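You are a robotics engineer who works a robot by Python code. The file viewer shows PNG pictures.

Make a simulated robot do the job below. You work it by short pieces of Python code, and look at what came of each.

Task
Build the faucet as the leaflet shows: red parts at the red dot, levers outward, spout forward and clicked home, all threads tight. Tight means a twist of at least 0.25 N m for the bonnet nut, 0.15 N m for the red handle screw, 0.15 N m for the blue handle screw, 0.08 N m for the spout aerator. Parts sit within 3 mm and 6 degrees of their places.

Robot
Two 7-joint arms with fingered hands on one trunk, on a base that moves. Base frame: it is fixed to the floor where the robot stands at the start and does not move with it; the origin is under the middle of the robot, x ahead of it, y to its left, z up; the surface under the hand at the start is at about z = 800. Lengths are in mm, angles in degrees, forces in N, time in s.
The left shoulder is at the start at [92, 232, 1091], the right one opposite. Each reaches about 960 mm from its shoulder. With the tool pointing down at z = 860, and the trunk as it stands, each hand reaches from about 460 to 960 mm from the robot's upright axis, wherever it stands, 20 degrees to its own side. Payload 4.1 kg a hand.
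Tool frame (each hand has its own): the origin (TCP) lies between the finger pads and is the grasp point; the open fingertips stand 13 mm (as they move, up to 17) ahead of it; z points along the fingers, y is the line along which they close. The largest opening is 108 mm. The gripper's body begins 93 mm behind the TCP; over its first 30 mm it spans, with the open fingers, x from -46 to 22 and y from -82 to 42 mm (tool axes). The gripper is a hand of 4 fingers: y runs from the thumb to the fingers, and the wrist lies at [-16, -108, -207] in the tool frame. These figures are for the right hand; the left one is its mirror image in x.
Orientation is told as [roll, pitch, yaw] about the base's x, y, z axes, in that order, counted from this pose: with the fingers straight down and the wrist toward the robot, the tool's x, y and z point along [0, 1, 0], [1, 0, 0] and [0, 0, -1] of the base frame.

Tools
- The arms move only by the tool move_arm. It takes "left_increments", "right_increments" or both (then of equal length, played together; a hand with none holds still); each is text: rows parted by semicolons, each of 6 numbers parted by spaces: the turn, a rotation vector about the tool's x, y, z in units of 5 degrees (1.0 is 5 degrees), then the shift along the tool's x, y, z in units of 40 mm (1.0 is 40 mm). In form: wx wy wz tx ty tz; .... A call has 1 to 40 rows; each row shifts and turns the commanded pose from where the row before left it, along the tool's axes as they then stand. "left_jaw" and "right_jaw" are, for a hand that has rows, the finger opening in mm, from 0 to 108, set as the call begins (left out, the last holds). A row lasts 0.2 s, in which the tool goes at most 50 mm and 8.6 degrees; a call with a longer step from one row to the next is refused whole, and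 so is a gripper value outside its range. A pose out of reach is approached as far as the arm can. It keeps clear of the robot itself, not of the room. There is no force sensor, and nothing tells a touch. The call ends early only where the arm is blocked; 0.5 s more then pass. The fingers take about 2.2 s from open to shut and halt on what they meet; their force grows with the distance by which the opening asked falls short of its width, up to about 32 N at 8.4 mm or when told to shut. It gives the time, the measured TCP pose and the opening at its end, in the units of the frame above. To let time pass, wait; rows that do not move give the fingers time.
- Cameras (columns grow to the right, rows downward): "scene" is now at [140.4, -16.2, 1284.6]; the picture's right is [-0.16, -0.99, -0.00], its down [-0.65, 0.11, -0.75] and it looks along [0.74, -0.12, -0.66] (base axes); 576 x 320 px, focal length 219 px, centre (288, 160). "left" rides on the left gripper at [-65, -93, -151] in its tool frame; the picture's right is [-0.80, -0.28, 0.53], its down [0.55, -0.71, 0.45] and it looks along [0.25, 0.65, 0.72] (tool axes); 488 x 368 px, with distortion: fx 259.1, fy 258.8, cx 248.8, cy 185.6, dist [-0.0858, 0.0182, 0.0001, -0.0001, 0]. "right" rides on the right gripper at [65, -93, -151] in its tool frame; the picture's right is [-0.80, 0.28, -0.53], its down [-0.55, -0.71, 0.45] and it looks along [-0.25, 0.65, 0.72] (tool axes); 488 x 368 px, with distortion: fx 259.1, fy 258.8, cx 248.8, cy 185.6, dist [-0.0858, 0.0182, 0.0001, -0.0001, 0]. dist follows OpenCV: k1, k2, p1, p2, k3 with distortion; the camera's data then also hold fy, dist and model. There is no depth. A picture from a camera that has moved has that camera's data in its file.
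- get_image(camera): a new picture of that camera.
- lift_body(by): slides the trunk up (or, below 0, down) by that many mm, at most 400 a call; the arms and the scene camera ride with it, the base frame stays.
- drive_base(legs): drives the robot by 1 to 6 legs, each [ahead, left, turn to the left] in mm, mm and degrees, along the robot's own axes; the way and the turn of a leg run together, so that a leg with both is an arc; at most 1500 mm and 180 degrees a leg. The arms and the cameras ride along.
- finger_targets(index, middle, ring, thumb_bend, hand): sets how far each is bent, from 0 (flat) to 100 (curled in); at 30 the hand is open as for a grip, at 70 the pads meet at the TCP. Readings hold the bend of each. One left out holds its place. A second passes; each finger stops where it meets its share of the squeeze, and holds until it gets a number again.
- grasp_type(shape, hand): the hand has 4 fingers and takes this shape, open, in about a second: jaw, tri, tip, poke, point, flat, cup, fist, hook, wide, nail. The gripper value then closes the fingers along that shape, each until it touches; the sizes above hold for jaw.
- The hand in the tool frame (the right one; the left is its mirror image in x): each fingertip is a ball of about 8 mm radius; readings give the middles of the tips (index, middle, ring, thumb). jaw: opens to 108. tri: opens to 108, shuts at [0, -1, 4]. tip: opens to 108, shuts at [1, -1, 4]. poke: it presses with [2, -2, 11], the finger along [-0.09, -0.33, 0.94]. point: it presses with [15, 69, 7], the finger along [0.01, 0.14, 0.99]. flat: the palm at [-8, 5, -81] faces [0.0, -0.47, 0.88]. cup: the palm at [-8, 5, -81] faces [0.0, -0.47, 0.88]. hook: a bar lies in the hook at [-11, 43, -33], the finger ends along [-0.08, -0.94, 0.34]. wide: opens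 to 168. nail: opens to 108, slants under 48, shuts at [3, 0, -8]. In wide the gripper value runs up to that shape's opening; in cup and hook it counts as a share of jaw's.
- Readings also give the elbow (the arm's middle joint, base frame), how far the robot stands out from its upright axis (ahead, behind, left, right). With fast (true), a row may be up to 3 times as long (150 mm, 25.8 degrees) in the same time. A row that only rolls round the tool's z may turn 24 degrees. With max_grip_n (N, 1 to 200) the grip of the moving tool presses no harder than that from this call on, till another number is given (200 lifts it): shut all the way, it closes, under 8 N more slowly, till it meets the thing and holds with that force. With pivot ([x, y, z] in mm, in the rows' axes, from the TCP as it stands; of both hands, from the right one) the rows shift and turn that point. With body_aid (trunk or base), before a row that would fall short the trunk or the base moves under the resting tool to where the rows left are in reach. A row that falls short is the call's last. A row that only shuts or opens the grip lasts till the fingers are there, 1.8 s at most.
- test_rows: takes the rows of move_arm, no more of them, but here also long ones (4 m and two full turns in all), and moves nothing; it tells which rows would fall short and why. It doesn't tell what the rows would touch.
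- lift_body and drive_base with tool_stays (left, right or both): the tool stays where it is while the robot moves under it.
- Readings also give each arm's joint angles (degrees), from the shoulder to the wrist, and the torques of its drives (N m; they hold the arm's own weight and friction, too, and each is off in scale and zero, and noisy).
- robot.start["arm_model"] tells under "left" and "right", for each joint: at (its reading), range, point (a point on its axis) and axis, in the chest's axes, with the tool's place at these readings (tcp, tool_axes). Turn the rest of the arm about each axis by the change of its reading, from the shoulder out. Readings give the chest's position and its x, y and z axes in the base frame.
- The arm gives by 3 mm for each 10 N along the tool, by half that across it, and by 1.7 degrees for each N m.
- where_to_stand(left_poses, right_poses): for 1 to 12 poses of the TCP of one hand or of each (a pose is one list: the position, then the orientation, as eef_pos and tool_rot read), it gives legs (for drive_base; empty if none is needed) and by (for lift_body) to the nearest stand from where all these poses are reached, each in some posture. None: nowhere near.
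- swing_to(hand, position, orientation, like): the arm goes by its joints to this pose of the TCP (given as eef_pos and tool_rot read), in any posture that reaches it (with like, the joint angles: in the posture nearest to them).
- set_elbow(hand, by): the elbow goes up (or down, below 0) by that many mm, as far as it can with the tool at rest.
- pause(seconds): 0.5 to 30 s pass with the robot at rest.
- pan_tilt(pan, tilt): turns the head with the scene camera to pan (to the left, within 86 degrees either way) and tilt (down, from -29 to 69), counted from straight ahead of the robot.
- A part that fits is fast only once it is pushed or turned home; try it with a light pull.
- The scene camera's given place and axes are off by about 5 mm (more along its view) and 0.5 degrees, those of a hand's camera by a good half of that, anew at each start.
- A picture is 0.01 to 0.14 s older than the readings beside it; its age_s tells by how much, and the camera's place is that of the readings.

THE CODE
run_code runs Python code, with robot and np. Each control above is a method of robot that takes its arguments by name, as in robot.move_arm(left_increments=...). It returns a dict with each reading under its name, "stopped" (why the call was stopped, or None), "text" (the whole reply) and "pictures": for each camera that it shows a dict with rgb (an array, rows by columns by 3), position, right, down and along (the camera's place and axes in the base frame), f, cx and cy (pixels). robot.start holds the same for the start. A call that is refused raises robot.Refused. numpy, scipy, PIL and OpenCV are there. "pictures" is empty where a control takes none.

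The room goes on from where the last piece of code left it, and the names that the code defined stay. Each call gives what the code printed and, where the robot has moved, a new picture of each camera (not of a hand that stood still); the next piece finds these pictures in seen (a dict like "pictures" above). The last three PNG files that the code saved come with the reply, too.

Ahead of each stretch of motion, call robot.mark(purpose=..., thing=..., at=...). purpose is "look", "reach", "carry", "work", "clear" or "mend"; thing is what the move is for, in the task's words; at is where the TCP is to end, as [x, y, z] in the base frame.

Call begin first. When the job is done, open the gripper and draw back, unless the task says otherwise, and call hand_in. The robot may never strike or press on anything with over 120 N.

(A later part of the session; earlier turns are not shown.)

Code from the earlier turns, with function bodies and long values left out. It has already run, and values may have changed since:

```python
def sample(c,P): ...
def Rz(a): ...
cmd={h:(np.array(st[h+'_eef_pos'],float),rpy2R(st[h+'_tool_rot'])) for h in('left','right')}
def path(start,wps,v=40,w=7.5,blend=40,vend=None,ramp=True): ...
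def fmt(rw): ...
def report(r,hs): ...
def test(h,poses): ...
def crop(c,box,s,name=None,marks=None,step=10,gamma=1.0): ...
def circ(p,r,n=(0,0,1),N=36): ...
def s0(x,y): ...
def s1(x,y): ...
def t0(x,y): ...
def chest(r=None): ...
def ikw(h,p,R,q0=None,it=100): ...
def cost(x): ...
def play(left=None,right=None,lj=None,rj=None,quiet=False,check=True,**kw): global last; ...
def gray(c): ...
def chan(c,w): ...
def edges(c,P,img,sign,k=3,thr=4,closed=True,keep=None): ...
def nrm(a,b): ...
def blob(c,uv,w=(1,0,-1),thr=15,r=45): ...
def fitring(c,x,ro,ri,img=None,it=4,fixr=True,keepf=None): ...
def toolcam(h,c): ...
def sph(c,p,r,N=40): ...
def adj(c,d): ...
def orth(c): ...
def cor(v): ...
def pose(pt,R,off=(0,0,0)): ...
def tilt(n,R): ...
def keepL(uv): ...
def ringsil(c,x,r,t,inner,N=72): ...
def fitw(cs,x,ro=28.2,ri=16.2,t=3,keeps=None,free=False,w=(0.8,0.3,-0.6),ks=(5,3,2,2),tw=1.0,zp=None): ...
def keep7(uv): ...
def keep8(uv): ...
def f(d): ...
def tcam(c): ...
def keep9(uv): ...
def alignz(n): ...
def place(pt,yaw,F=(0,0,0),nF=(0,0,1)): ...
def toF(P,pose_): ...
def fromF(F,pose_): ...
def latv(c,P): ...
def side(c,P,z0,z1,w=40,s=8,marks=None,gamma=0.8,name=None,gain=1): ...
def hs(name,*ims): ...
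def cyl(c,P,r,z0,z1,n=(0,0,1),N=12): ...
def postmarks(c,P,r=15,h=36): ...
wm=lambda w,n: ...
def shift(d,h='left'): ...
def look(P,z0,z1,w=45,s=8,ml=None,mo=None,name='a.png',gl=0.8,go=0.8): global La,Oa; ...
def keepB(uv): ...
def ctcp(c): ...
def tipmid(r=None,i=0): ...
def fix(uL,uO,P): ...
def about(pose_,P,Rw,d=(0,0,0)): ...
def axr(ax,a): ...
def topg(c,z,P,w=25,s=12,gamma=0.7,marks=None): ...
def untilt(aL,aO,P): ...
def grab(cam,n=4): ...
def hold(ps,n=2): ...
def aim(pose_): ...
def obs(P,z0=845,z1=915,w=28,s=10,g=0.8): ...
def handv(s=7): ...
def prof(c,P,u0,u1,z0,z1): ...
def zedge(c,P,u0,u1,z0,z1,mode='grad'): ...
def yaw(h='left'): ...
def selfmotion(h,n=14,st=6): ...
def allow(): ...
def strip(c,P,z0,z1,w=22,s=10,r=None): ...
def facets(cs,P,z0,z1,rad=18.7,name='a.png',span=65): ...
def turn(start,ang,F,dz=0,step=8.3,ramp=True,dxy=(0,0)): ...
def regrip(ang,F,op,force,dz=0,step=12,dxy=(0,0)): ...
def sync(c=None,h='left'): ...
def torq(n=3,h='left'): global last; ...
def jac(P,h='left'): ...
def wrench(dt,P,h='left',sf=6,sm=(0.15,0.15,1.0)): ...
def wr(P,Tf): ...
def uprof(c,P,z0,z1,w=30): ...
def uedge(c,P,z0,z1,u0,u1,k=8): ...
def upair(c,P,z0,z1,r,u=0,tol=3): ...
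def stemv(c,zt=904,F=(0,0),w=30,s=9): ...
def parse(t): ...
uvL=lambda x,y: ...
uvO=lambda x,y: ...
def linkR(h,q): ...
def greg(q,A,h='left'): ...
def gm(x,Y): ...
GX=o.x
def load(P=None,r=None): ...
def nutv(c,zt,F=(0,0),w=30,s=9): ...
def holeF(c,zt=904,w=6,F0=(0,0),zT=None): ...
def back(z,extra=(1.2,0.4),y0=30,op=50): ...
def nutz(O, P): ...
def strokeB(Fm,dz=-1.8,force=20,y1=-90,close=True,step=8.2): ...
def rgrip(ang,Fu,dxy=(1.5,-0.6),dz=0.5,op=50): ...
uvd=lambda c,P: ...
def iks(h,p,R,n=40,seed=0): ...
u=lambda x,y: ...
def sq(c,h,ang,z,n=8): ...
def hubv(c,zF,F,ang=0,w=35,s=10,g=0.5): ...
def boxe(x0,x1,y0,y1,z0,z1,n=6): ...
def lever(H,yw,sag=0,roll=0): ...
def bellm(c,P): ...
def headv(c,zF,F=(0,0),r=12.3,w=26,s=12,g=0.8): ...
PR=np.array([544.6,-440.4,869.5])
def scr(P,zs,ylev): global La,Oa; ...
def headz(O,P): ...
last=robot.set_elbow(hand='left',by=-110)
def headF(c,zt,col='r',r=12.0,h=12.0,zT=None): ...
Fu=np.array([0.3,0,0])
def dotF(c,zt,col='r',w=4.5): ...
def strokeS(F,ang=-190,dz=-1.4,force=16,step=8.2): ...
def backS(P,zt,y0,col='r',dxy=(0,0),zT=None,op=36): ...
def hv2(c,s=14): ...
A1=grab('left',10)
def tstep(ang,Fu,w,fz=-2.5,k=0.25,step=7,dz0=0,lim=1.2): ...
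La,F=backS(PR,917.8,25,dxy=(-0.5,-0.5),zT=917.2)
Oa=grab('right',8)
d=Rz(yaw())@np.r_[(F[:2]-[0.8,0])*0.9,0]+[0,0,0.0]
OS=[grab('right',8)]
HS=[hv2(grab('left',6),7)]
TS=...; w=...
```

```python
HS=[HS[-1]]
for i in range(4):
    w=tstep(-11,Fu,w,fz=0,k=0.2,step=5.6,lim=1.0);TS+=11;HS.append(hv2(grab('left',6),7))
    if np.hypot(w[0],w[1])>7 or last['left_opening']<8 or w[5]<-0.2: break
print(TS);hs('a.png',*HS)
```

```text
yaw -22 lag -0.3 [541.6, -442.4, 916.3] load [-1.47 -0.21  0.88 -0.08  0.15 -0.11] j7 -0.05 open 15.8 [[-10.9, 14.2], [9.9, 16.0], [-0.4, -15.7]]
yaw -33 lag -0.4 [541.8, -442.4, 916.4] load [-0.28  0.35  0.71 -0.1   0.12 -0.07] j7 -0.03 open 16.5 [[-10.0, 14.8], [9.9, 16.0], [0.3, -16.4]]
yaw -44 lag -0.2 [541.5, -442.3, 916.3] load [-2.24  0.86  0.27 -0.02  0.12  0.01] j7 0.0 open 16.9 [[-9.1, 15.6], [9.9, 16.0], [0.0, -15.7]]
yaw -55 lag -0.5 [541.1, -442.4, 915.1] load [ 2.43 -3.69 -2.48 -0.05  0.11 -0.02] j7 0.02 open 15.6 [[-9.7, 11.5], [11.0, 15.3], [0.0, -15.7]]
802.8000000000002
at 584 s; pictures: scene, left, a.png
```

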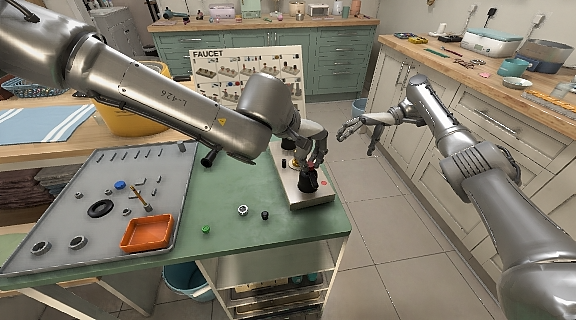

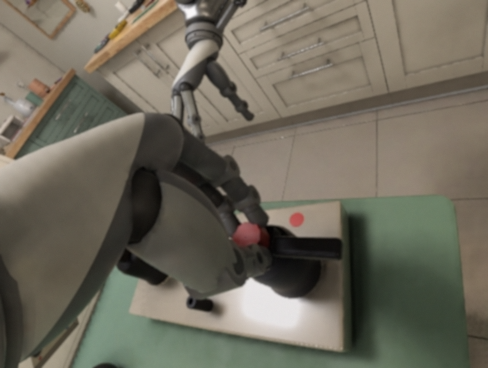

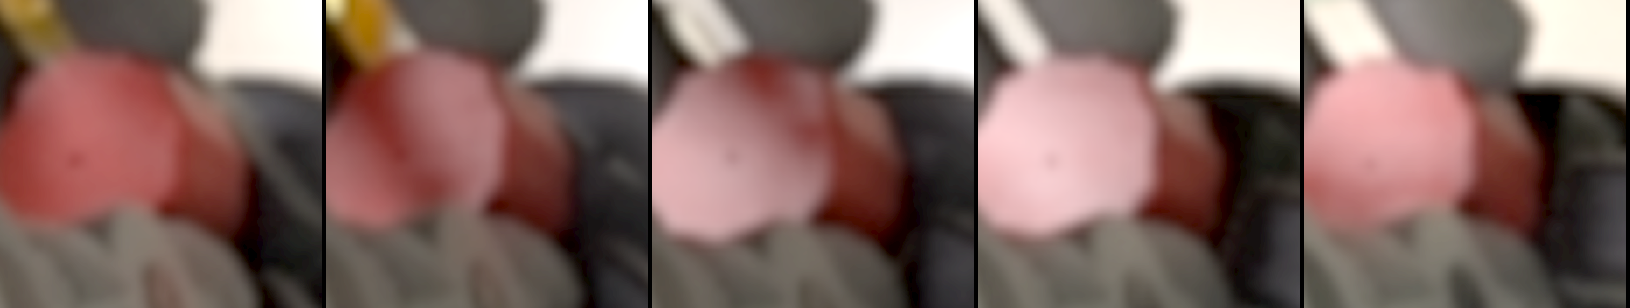

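```python
play(left=[cmd['left']],lj=37,quiet=True)
last=robot.set_elbow(hand='left',by=-150);print(last['left_elbow'],last['left_joint angles'],last['left_eef_pos'])
dz=917.0-last['left_eef_pos'][2]
r=play(left=hold(turn(cmd['left'],30-yaw(),Fu,dz,step=13,dxy=(1.5,0)),1),fast=True)
La=grab('left',8);F,F0,q=dotF(La,917.5);print(F,F0,q,r['left_elbow'])
Oa=grab('right',8);print(headz(Oa,PR),load(),'bell',upair(Oa,PR,865,880,23.3,0,2.5))
hs('a.png',side(Oa,PR,895,925,22,16,None,0.6),headv(La,F[2],F,w=20))
```

```text
[468.6, 7.3, 1114.4] [89.5, 34.5, -77.0, 118.4, 60.4, -59.3, 56.8] [540.9, -441.9, 915.3]
left t 589.5 pos [ 542.2 -440.6  916.4] rot [0.3, -1.6, 29.4] err [-3.71  4.15 -0.11] [ 0.06  0.49 -0.59] open 38.0 q [ 109   16  -88  107   78 -100  141] 
[ -3.66 -13.86   1.07] [ -4.86 -14.61   1.07] -8.826935 [451.5, -149.3, 1203.2]
(906.9, 915.2) [ 6.24 -7.34  0.23  0.16  0.    0.15] bell (-25.8, 21.7, -2.05)
at 589 s; pictures: scene, left, a.png
```

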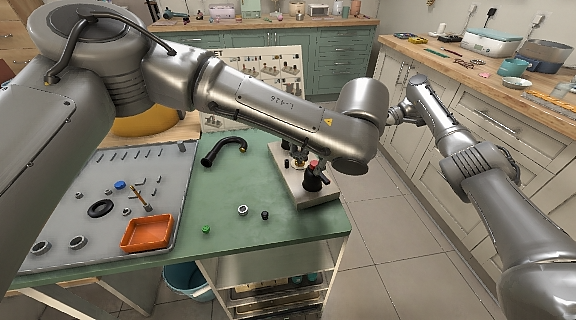

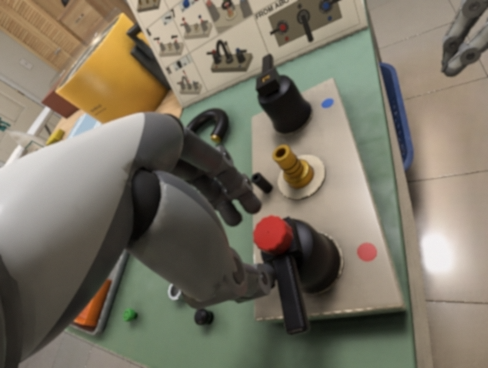

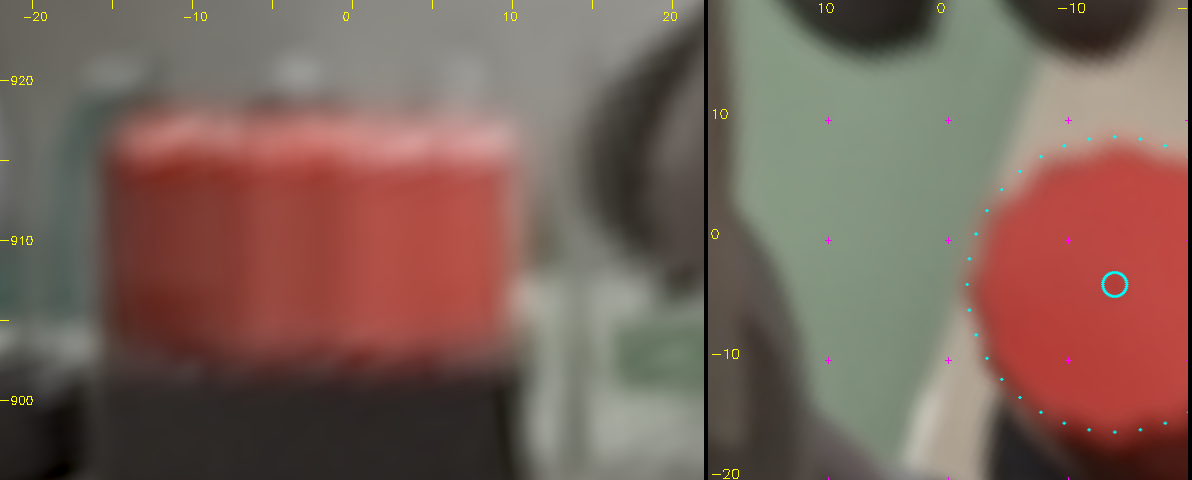

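```python
robot.mark(purpose='mend',thing='red handle screw: lift the thumb off the lever',at=[542,-441,932])
r=play(left=hold([shift([-2,2.5,0.5]),shift([-3,3.5,5]),shift([-3,3.5,12]),shift([-3,3.5,15])],1));print(load())
La=grab('left',8);Oa=grab('right',8)
F,F0,q=dotF(La,917.5);pc=ctcp(La);print(F,fromF(F,pc),q)
hs('a.png',crop(La,(200,30,440,350),3.2,step=20,gamma=0.7),crop(Oa,(60,30,300,150),3.5,step=20,gamma=0.7))
hs('b.png',topg(La,904,(640,-435),170,3.2,gamma=0.6))
```

```text
left t 590.6 pos [ 540.9 -439.3  930.8] rot [0.2, -1.5, 29.9] err [-2.01  1.95 -0.71] [-0.08  0.53 -0.09] open 38.9 q [ 110   17  -86  107   80 -101  141] 
[-0.41  0.44 -0.54 -0.04 -0.04 -0.  ]
[ -4.32 -15.32 -13.77] [ 545.44 -456.59  917.81] -9.689667
at 591 s; pictures: scene, left, a.png, b.png
```

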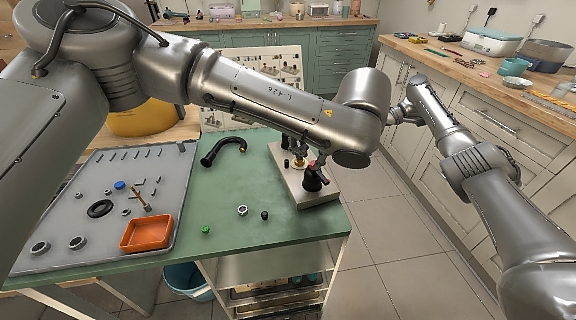

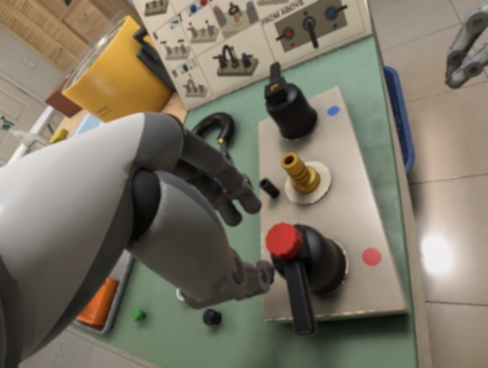

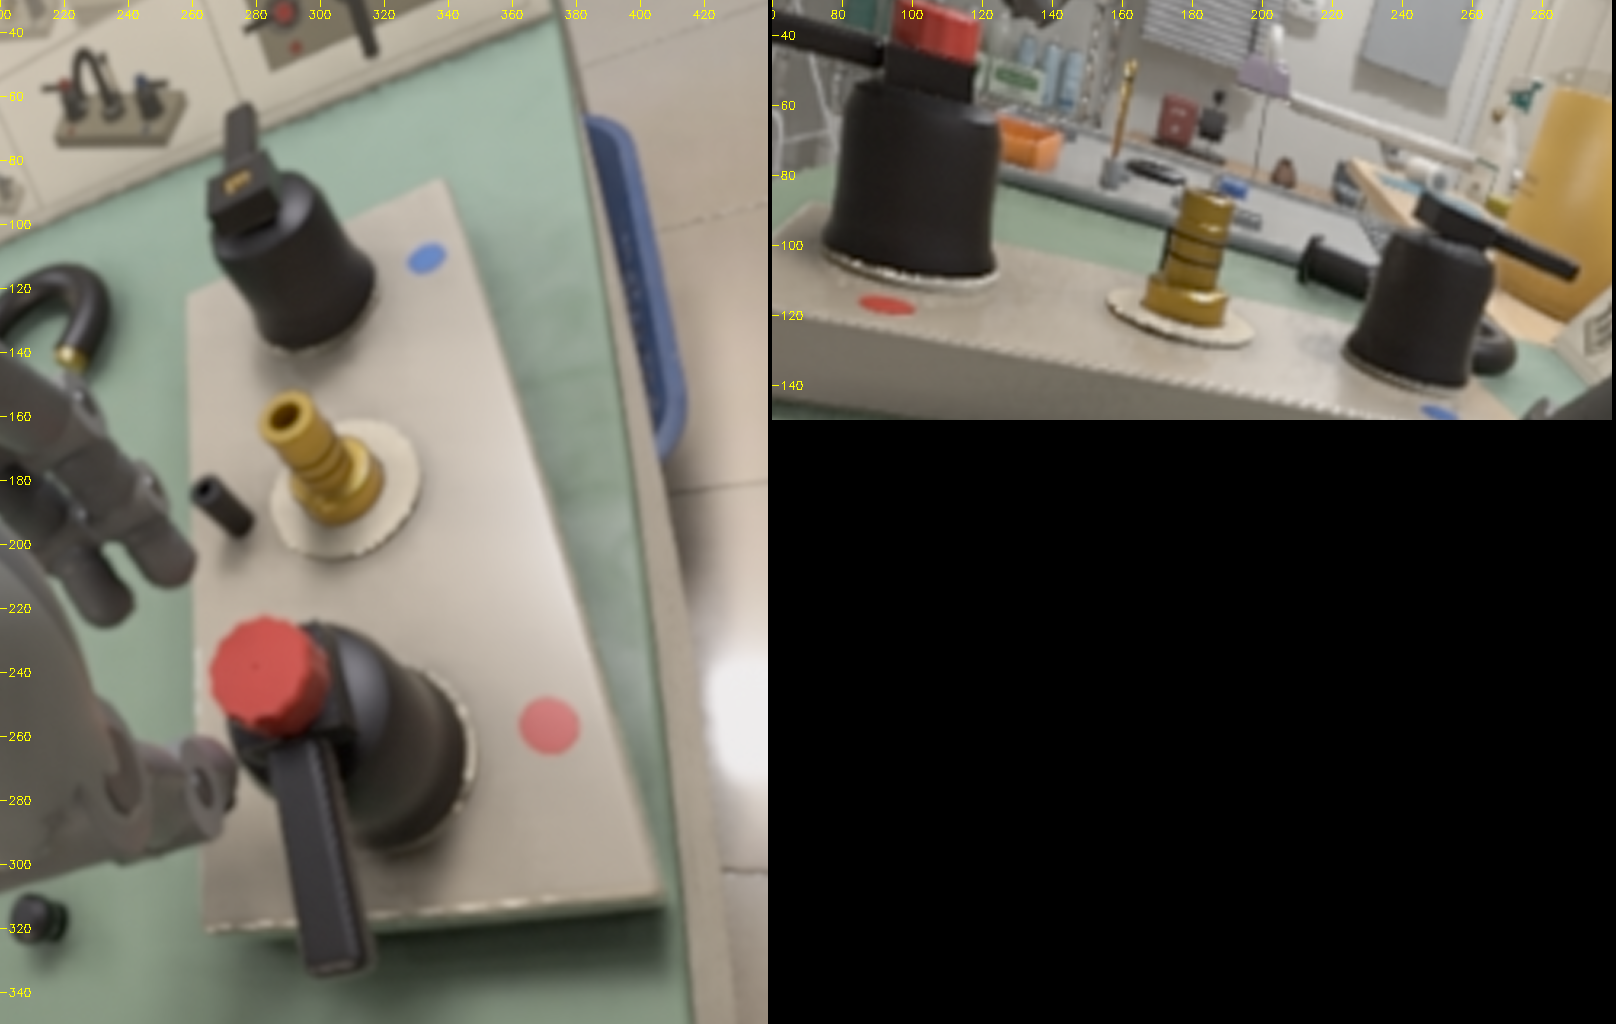

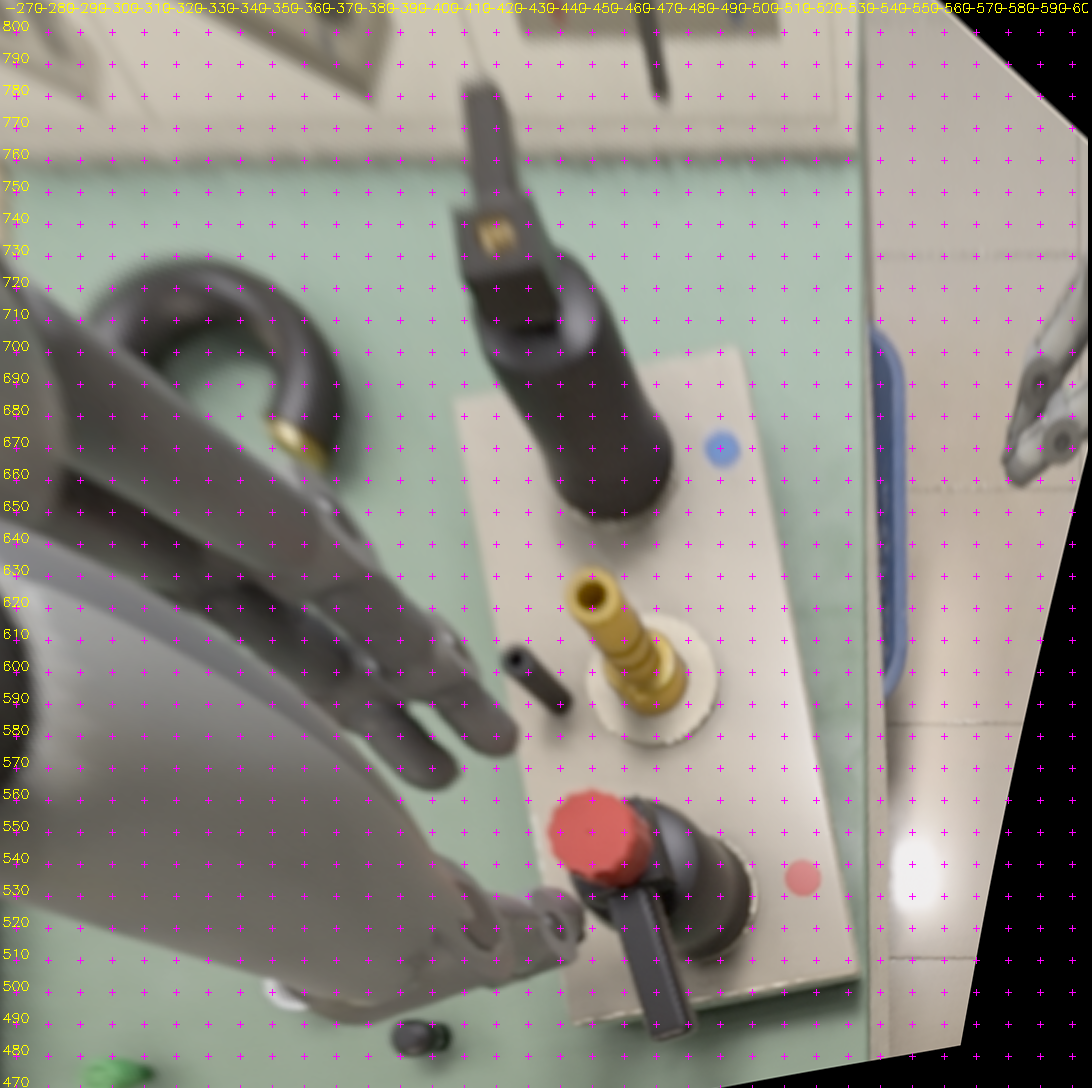

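```python
PR=np.array([545.4,-456.6,869.5]);PB=np.array([733.5,-420.5,869.5]);PC=np.array([639.4,-438.6,882.7])
robot.mark(purpose='work',thing='red handle screw: tighten',at=[545,-457,917])
d=Rz(30)@np.r_[F[:2]-[0.8,0],0];d[2]=917.6-(pc[0][2]+last['left_eef_pos'][2])/2
r=play(left=hold(path(cmd['left'],[shift([d[0],d[1],-2]),shift(d)],v=6,blend=3),1));print(load())
La=grab('left',8);F,F0,q=dotF(La,917.5);print(F,F0,q,r['left_elbow'])
Oa=grab('right',8);print(headz(Oa,PR),'bell',upair(Oa,PR,865,880,23.3,0,2.5))
hs('a.png',side(Oa,PR,895,925,22,16,None,0.6),headv(La,F[2],F,w=20))
```

```text
left t 592.4 pos [ 544.6 -454.7  916.3] rot [0.2, -1.5, 29.9] err [-1.54  2.37 -1.54] [-0.08  0.53 -0.09] open 38.9 q [ 109   14  -88  104   79 -100  141] 
[ 0.98 -0.13 -1.46  0.07 -0.13 -0.01]
[ 0.8  -1.83  1.17] [-0.55 -3.03  1.17] -9.161957 [448.2, -160.1, 1201.7]
(905.5, 916.4) bell (-23.1, 24.2, 0.55)
at 592 s; pictures: scene, left, a.png
```

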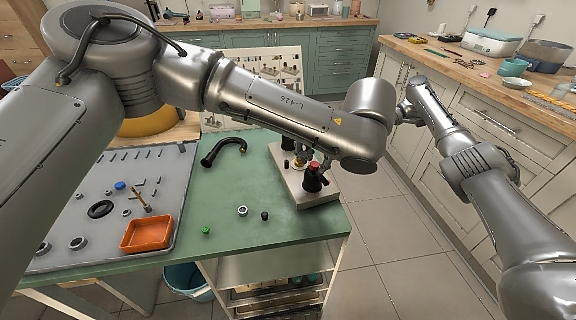

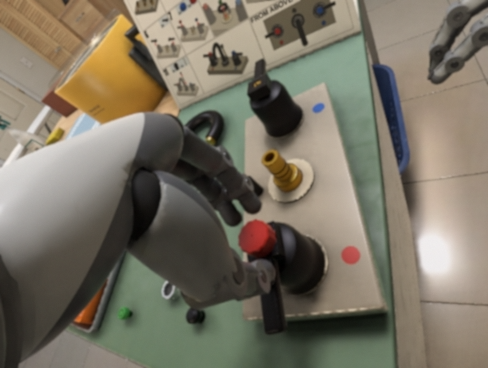

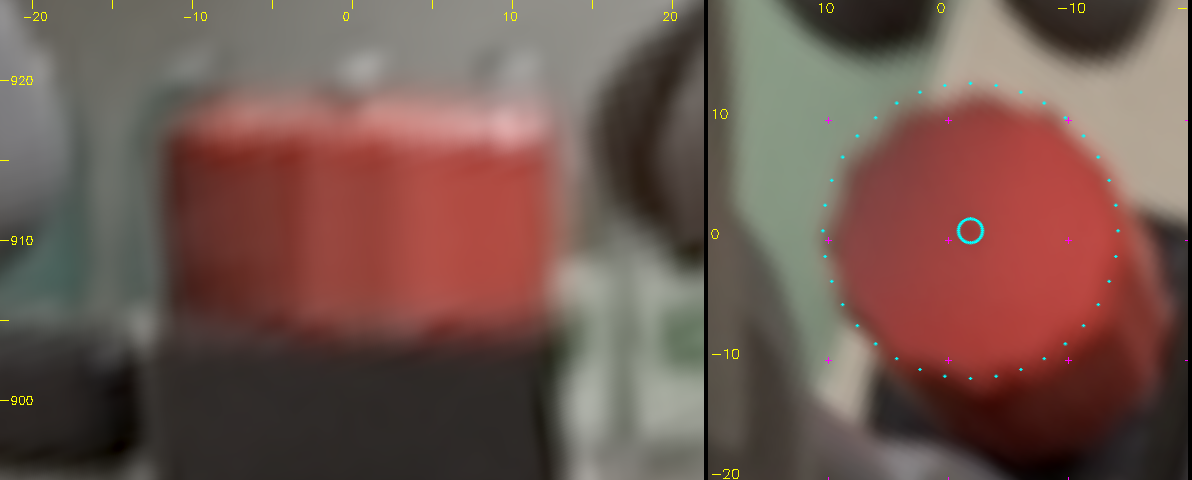

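```python
d=Rz(yaw())@np.r_[(F[:2]-[0.8,0])*0.9,0]+[0,0,1.0]
play(left=hold([shift(d)],1),lj=0,max_grip_n=200,quiet=True);play(left=[cmd['left']],quiet=True);w=load();print('grip',w,last['left_opening'],last['left_fingertips'],last['left_eef_pos'])
HS=[hv2(grab('left',6),6)]
for i in range(8):
    w=tstep(-11,Fu,w,fz=0.5,k=0.2,step=5.6,lim=1.0);TS+=11;HS.append(hv2(grab('left',6),6))
    if np.hypot(w[0],w[1])>7 or last['left_opening']<8 or w[5]<-0.17: break
print(TS);hs('a.png',*HS[:5]);hs('b.png',*HS[-5:])
```

```text
grip [ 0.54  0.16  0.3   0.02 -0.11 -0.03] 20.2 [[-10.4, 14.9, 4.2], [9.2, 16.7, 2.6], [26.9, -8.2, -64.5], [-0.2, -17.2, 1.4]] [544.0, -456.6, 918.1]
yaw 19 lag -0.4 [543.6, -457.1, 917.9] load [ 0.15  0.05  0.96 -0.    0.13  0.05] j7 -0.04 open 15.8 [[-12.2, 11.8], [9.9, 15.6], [0.0, -16.2]]
yaw 8 lag -0.4 [544.1, -456.9, 918.2] load [0.35 0.72 2.27 0.1  0.05 0.03] j7 -0.11 open 15.0 [[-10.9, 11.7], [6.8, 17.1], [-0.4, -16.8]]
yaw -3 lag -0.5 [543.1, -457.0, 917.8] load [ 1.91  2.35 -0.01 -0.1  -0.01 -0.09] j7 -0.14 open 15.7 [[-12.4, 11.8], [10.9, 15.4], [0.1, -15.9]]
yaw -14 lag -0.3 [544.1, -456.9, 917.6] load [ 4.34  0.2  -0.7   0.09  0.11 -0.08] j7 -0.18 open 15.6 [[-9.1, 13.4], [12.5, 15.2], [-0.3, -17.0]]
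yaw -25 lag -0.1 [543.8, -456.4, 917.7] load [ 2.57 -0.76  1.83 -0.   -0.05  0.03] j7 -0.02 open 15.3 [[-10.7, 12.6], [12.5, 15.2], [0.1, -15.8]]
yaw -36 lag -0.3 [543.5, -457.5, 918.1] load [ 3.21  0.75  2.93  0.06 -0.08  0.02] j7 -0.15 open 16.1 [[-6.7, 13.9], [12.5, 15.2], [0.1, -16.9]]
yaw -47 lag -0.3 [542.9, -456.7, 918.0] load [0.97 0.08 0.04 0.02 0.03 0.03] j7 -0.06 open 14.7 [[-10.5, 10.0], [9.3, 15.8], [0.1, -16.9]]
yaw -58 lag -0.5 [540.4, -457.0, 918.0] load [ 6.02 -1.16 -0.7   0.09 -0.04  0.11] j7 -0.16 open 15.6 [[-9.6, 9.7], [12.9, 16.4], [0.1, -16.9]]
890.8000000000002
at 604 s; pictures: scene, left, a.png, b.png
```

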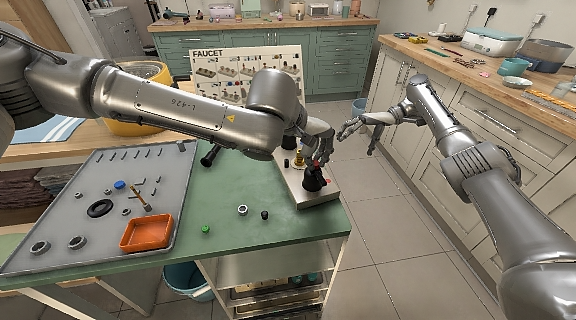

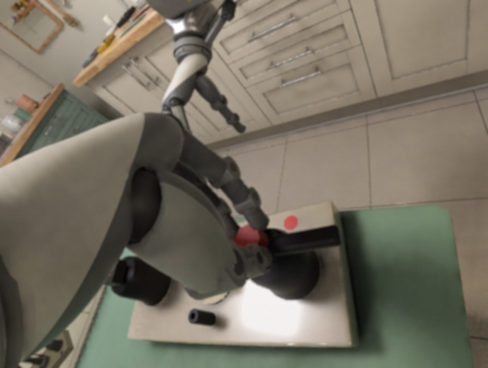

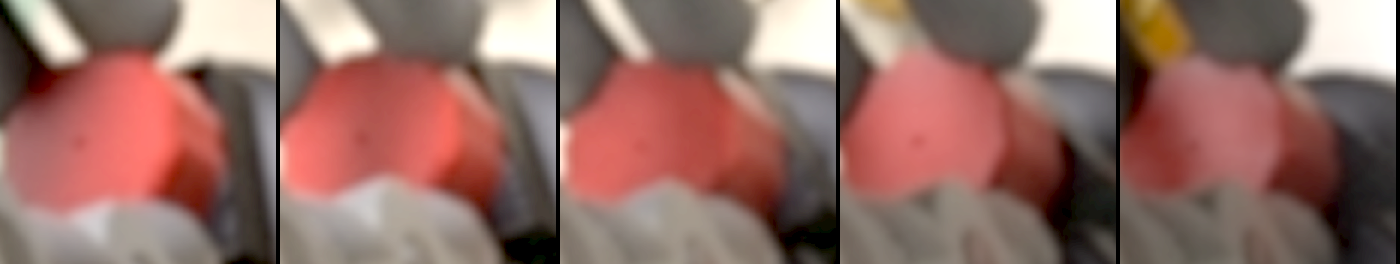

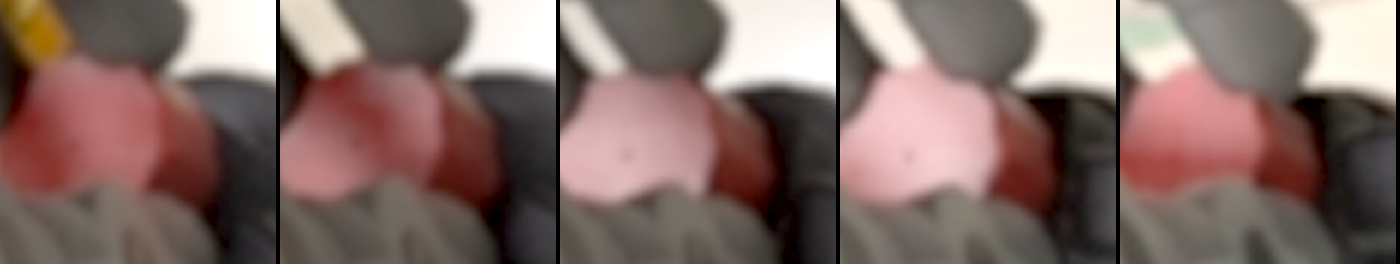

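```python
r=play(left=hold([cmd['left']],1),lj=36);print(load(),r['left_fingertips'],r['left_elbow'])
La=grab('left',10);F,F0,q=dotF(La,917.3);print(F,F0,q)
def flutes(c,F,col='r',name=None):
    t=tcam(c);A=np.radians(np.arange(0,360,1.0));Rr=np.arange(8,16,0.1)
    P=np.stack([F[0]+Rr[:,None]*np.cos(A),F[1]+Rr[:,None]*np.sin(A),np.full((len(Rr),len(A)),F[2]-1.0)],-1)
    return np.ascontiguousarray(sample(t,P))
def worldv(c,F,w=18,s=16,g=0.8):
    W=fromF(F,ctcp(c));return topg(c,W[2]-1,W,w,s,gamma=g)
WA=worldv(La,F);Oa=grab('right',8)
hs('a.png',WA,side(Oa,PR,895,925,22,16,None,0.6))
```

```text
left t 605.2 pos [ 541.9 -455.6  918.1] rot [-0.3, -2.0, -58.5] err [-2.36  3.21 -0.01] [-0.16  0.25 -0.51] open 38.2 q [102  35 -90 116  64 -45  60] 
[-0.39  1.44  1.18 -0.03  0.16 -0.13] [[-8.0, 25.0, 3.9], [9.8, 25.8, 3.2], [26.8, -7.7, -59.6], [2.8, -26.6, 2.2]] [459.5, -12.1, 1192.5]
[ 0.26  3.44 -0.7 ] [-1.09  1.79 -0.7 ] -8.006676
at 605 s; pictures: scene, left, a.png
```

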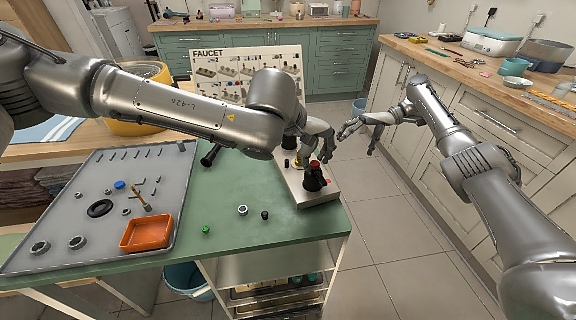

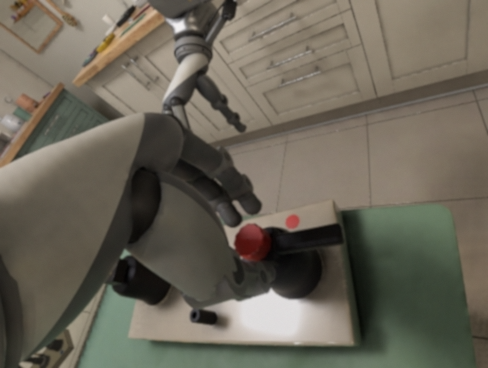

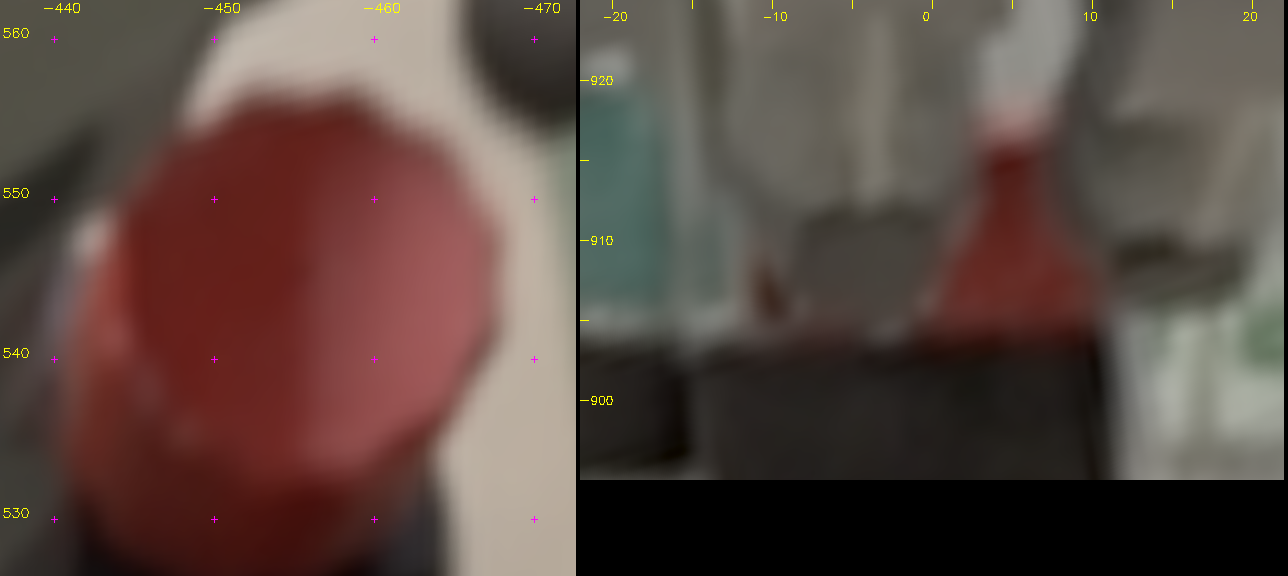

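```python
d=Rz(yaw())@np.r_[(F[:2]-[0.8,0])*0.85,0]+[0,0,-2.3]
r=play(left=hold([shift(d*0.5),shift(d)],1));w0=load();print(w0)
La=grab('left',6);F,F0,q=dotF(La,917.3);print(F)
play(left=hold([cmd['left']],1),lj=0,max_grip_n=200,quiet=True);play(left=[cmd['left']],quiet=True);w=load();print('grip',w,last['left_opening'],last['left_fingertips'],last['left_eef_pos'],last['left_joint torques'])
HS=[hv2(grab('left',6),6)]
for i in range(4):
    w=tstep(-5,Fu,w,fz=0.5,k=0.12,step=2.6,lim=0.6);TS+=5;HS.append(hv2(grab('left',6),6));print('   ',last['left_joint torques'])
    if np.hypot(w[0],w[1])>8 or last['left_opening']<8: break
hs('a.png',*HS[:5])
```

```text
left t 606.1 pos [ 544.1 -453.5  917.1] rot [-0.3, -2.0, -58.5] err [-2.4   3.37  1.29] [-0.16  0.25 -0.51] open 38.1 q [102  35 -91 116  64 -44  60] 
[ 0.15 -0.39 -0.21  0.   -0.02  0.07]
[3.24 0.72 1.24]
grip [ 2.34 -1.89  1.43  0.02  0.04 -0.02] 18.0 [[-9.1, 16.9, 3.9], [10.1, 17.2, 2.9], [27.4, -4.7, -71.3], [0.4, -15.1, 0.6]] [543.6, -451.9, 915.1] [29.47, 6.16, 11.99, -4.62, -1.93, 0.57, -0.06]
yaw -63 lag -0.2 [543.8, -451.9, 915.1] load [ 1.79 -3.07  2.49  0.12 -0.03  0.06] j7 -0.02 open 18.0 [[-9.1, 16.9], [10.1, 17.2], [0.4, -15.1]]
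    [30.48, 5.6, 12.78, -4.68, -1.98, 0.89, -0.02]
yaw -68 lag -0.4 [544.1, -451.8, 915.2] load [ 2.68 -3.45  2.39  0.03 -0.11  0.19] j7 0.04 open 18.0 [[-9.1, 16.9], [10.1, 17.2], [0.4, -15.1]]
    [30.23, 6.24, 12.76, -5.03, -2.1, 1.01, 0.04]
yaw -73 lag -0.5 [544.1, -451.9, 915.1] load [-2.91 -0.43  2.04  0.01  0.12 -0.13] j7 0.02 open 18.8 [[-9.1, 16.9], [10.1, 17.2], [0.4, -15.1]]
    [29.73, 4.69, 12.16, -2.64, -0.97, 1.21, 0.02]
yaw -78 lag -0.6 [544.0, -452.1, 914.9] load [-3.42 -0.08  1.92 -0.18  0.09 -0.26] j7 -0.05 open 18.8 [[-8.3, 16.1], [10.1, 17.2], [0.4, -15.1]]
    [28.68, 5.02, 12.34, -2.02, -0.88, 1.37, -0.05]
at 614 s; pictures: scene, left, a.png
```

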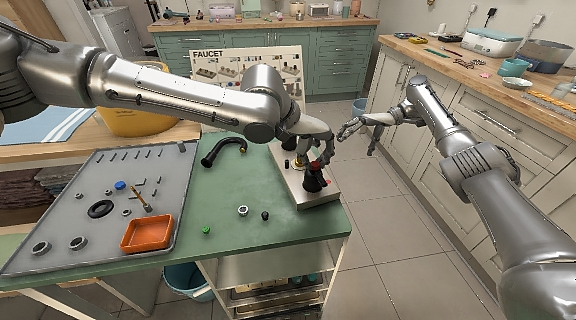

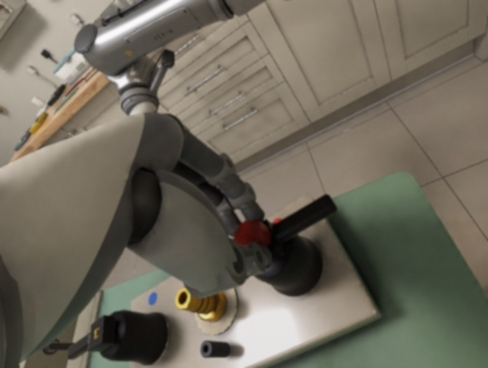

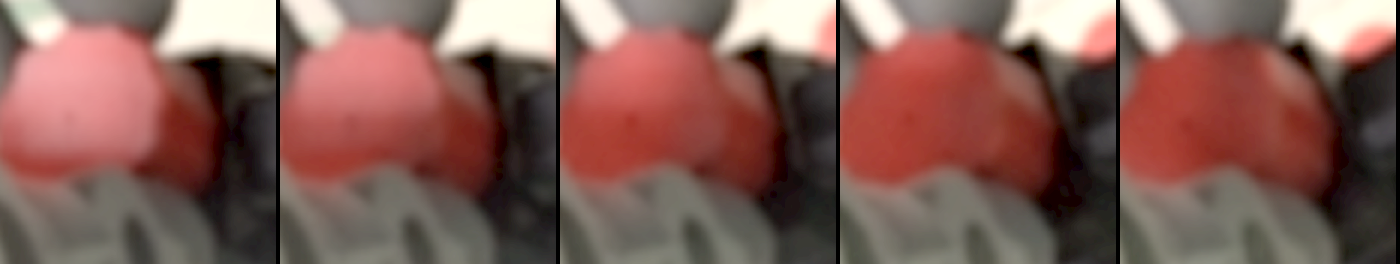

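```python
HS=[HS[-1]]
for i in range(3):
    w=tstep(-4,Fu,w,fz=1,k=0.12,step=2.1,lim=0.6);TS+=4;HS.append(hv2(grab('left',6),6));print('   ',last['left_joint torques'],last['left_joint angles'])
    if np.hypot(w[0],w[1])>8 or last['left_opening']<8: break
hs('a.png',*HS[:5])
print(jac(np.array(last['left_eef_pos'])))
print(gm(GX,greg(last['left_joint angles'],chest()[1])))
```

```text
yaw -82 lag -0.4 [544.2, -452.1, 914.8] load [-0.08 -3.   -2.2  -0.01  0.01 -0.01] j7 -0.04 open 18.7 [[-8.3, 16.1], [11.0, 15.7], [0.4, -15.1]]
    [28.23, 4.24, 10.92, -3.4, -1.06, 1.05, -0.04] [102.9, 35.5, -89.8, 109.6, 92.7, -34.2, 15.6]
yaw -86 lag -0.5 [544.3, -452.1, 914.9] load [-0.47 -1.63  0.36 -0.02  0.06 -0.1 ] j7 -0.07 open 18.7 [[-8.3, 16.1], [11.0, 15.7], [0.4, -15.1]]
    [29.37, 5.05, 11.87, -3.49, -1.01, 1.11, -0.07] [101.8, 35.1, -87.5, 107.9, 98.2, -36.1, 6.8]
yaw -90 lag -0.6 [545.2, -453.9, 915.1] load [-4.71  0.25  1.22 -0.19  0.15 -0.22] j7 0.03 open 18.9 [[-9.6, 16.8], [10.1, 16.8], [0.4, -15.1]]
    [29.12, 4.35, 12.26, -1.2, -0.07, 0.98, 0.03] [100.0, 34.7, -84.6, 106.0, 103.1, -38.7, -1.7]
[[ 0.05 -0.14  0.45 -0.   -0.96 -0.3 ]
 [ 0.41  0.39  0.2  -0.17 -0.29  0.94]
 [-0.05 -0.28  0.47 -0.94 -0.24 -0.25]
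 [-0.48 -0.03 -0.1   0.2   0.2  -0.96]
 [-0.18  0.01 -0.05 -0.01  0.98  0.21]
 [ 0.01 -0.2   0.12 -1.   -0.01  0.03]
 [-0.04 -0.01  0.01  0.01  0.64  0.77]]
[29.46  5.88 11.25 -3.32 -1.    0.7  -0.07]
at 617 s; pictures: scene, left, a.png
```

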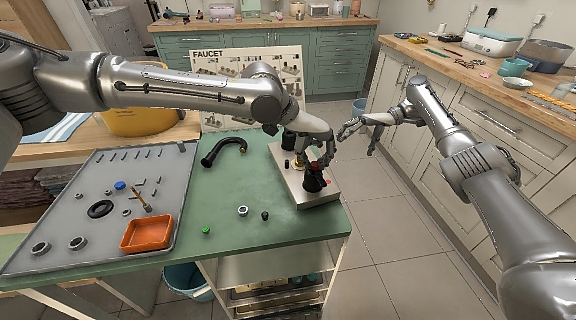

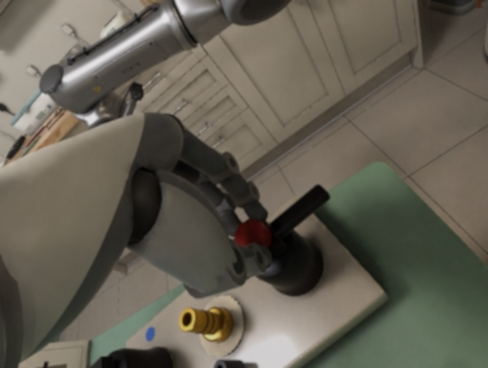

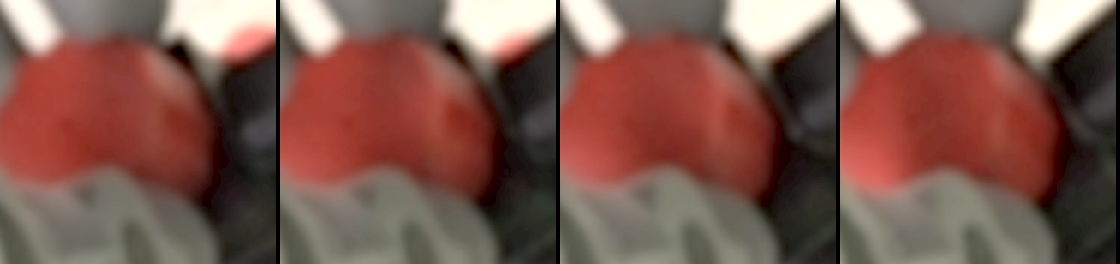

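```python
def regripS(P,y0,zt,col,zT=915.2,dxy=(0,0)):
    global La,F
    play(left=[cmd['left']],lj=35,quiet=True)
    dz=zT-last['left_eef_pos'][2]
    r=play(left=hold(turn(cmd['left'],y0-yaw(),Fu,dz,step=12,dxy=dxy),1),fast=True)
    La=grab('left',8);F,F0,q=dotF(La,zt,col);print('head F',F,F0,round(float(q),1),load()[:3])
    return np.linalg.norm(F[:2]-F0[:2]-[1.2,1.2])<2.2 and np.linalg.norm(F[:2])<5
def closeS(zT=915.2):
    d=Rz(yaw())@np.r_[(F[:2]-[1.0,0])*0.7,0];d[2]=np.clip((zT-(last['left_eef_pos'][2]+ctcp(La)[0][2])/2)*0.7,-1.5,1.5)
    play(left=hold([shift(d)],1),lj=0,max_grip_n=200,quiet=True);play(left=[cmd['left']],quiet=True);w=load()
    print('grip',w,last['left_opening'],last['left_fingertips'],last['left_eef_pos']);return w
ok=regripS(PR,-22,917.2,'r')
Oa=grab('right',8);WA=worldv(La,F);print(headz(Oa,PR))
if ok:
    w=closeS();HS=[hv2(grab('left',6),6)]
    for i in range(7):
        w=tstep(-10,Fu,w,fz=1,k=0.15,step=5.1,lim=0.8);TS+=10;HS.append(hv2(grab('left',6),6))
        if np.hypot(w[0],w[1])>7 or last['left_opening']<8: break
    hs('a.png',*HS[:4]);hs('b.png',*HS[-4:])
hs('c.png',WA,side(Oa,PR,895,925,22,16,None,0.6))
```

```text
left t 620.5 pos [ 544.7 -453.4  914.7] rot [-0.6, -1.7, -22.3] err [-1.69  1.99 -0.13] [-0.44  0.5  -0.32] open 34.6 q [106  29 -93 118  57 -68 102] 
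head F [-2.6  -0.46  2.49] [ 1.6  -1.96  2.49] -9.7 [-0.09 -0.07 -0.14]
(905.5, 916.5)
at 621 s; pictures: scene, left, c.png
```

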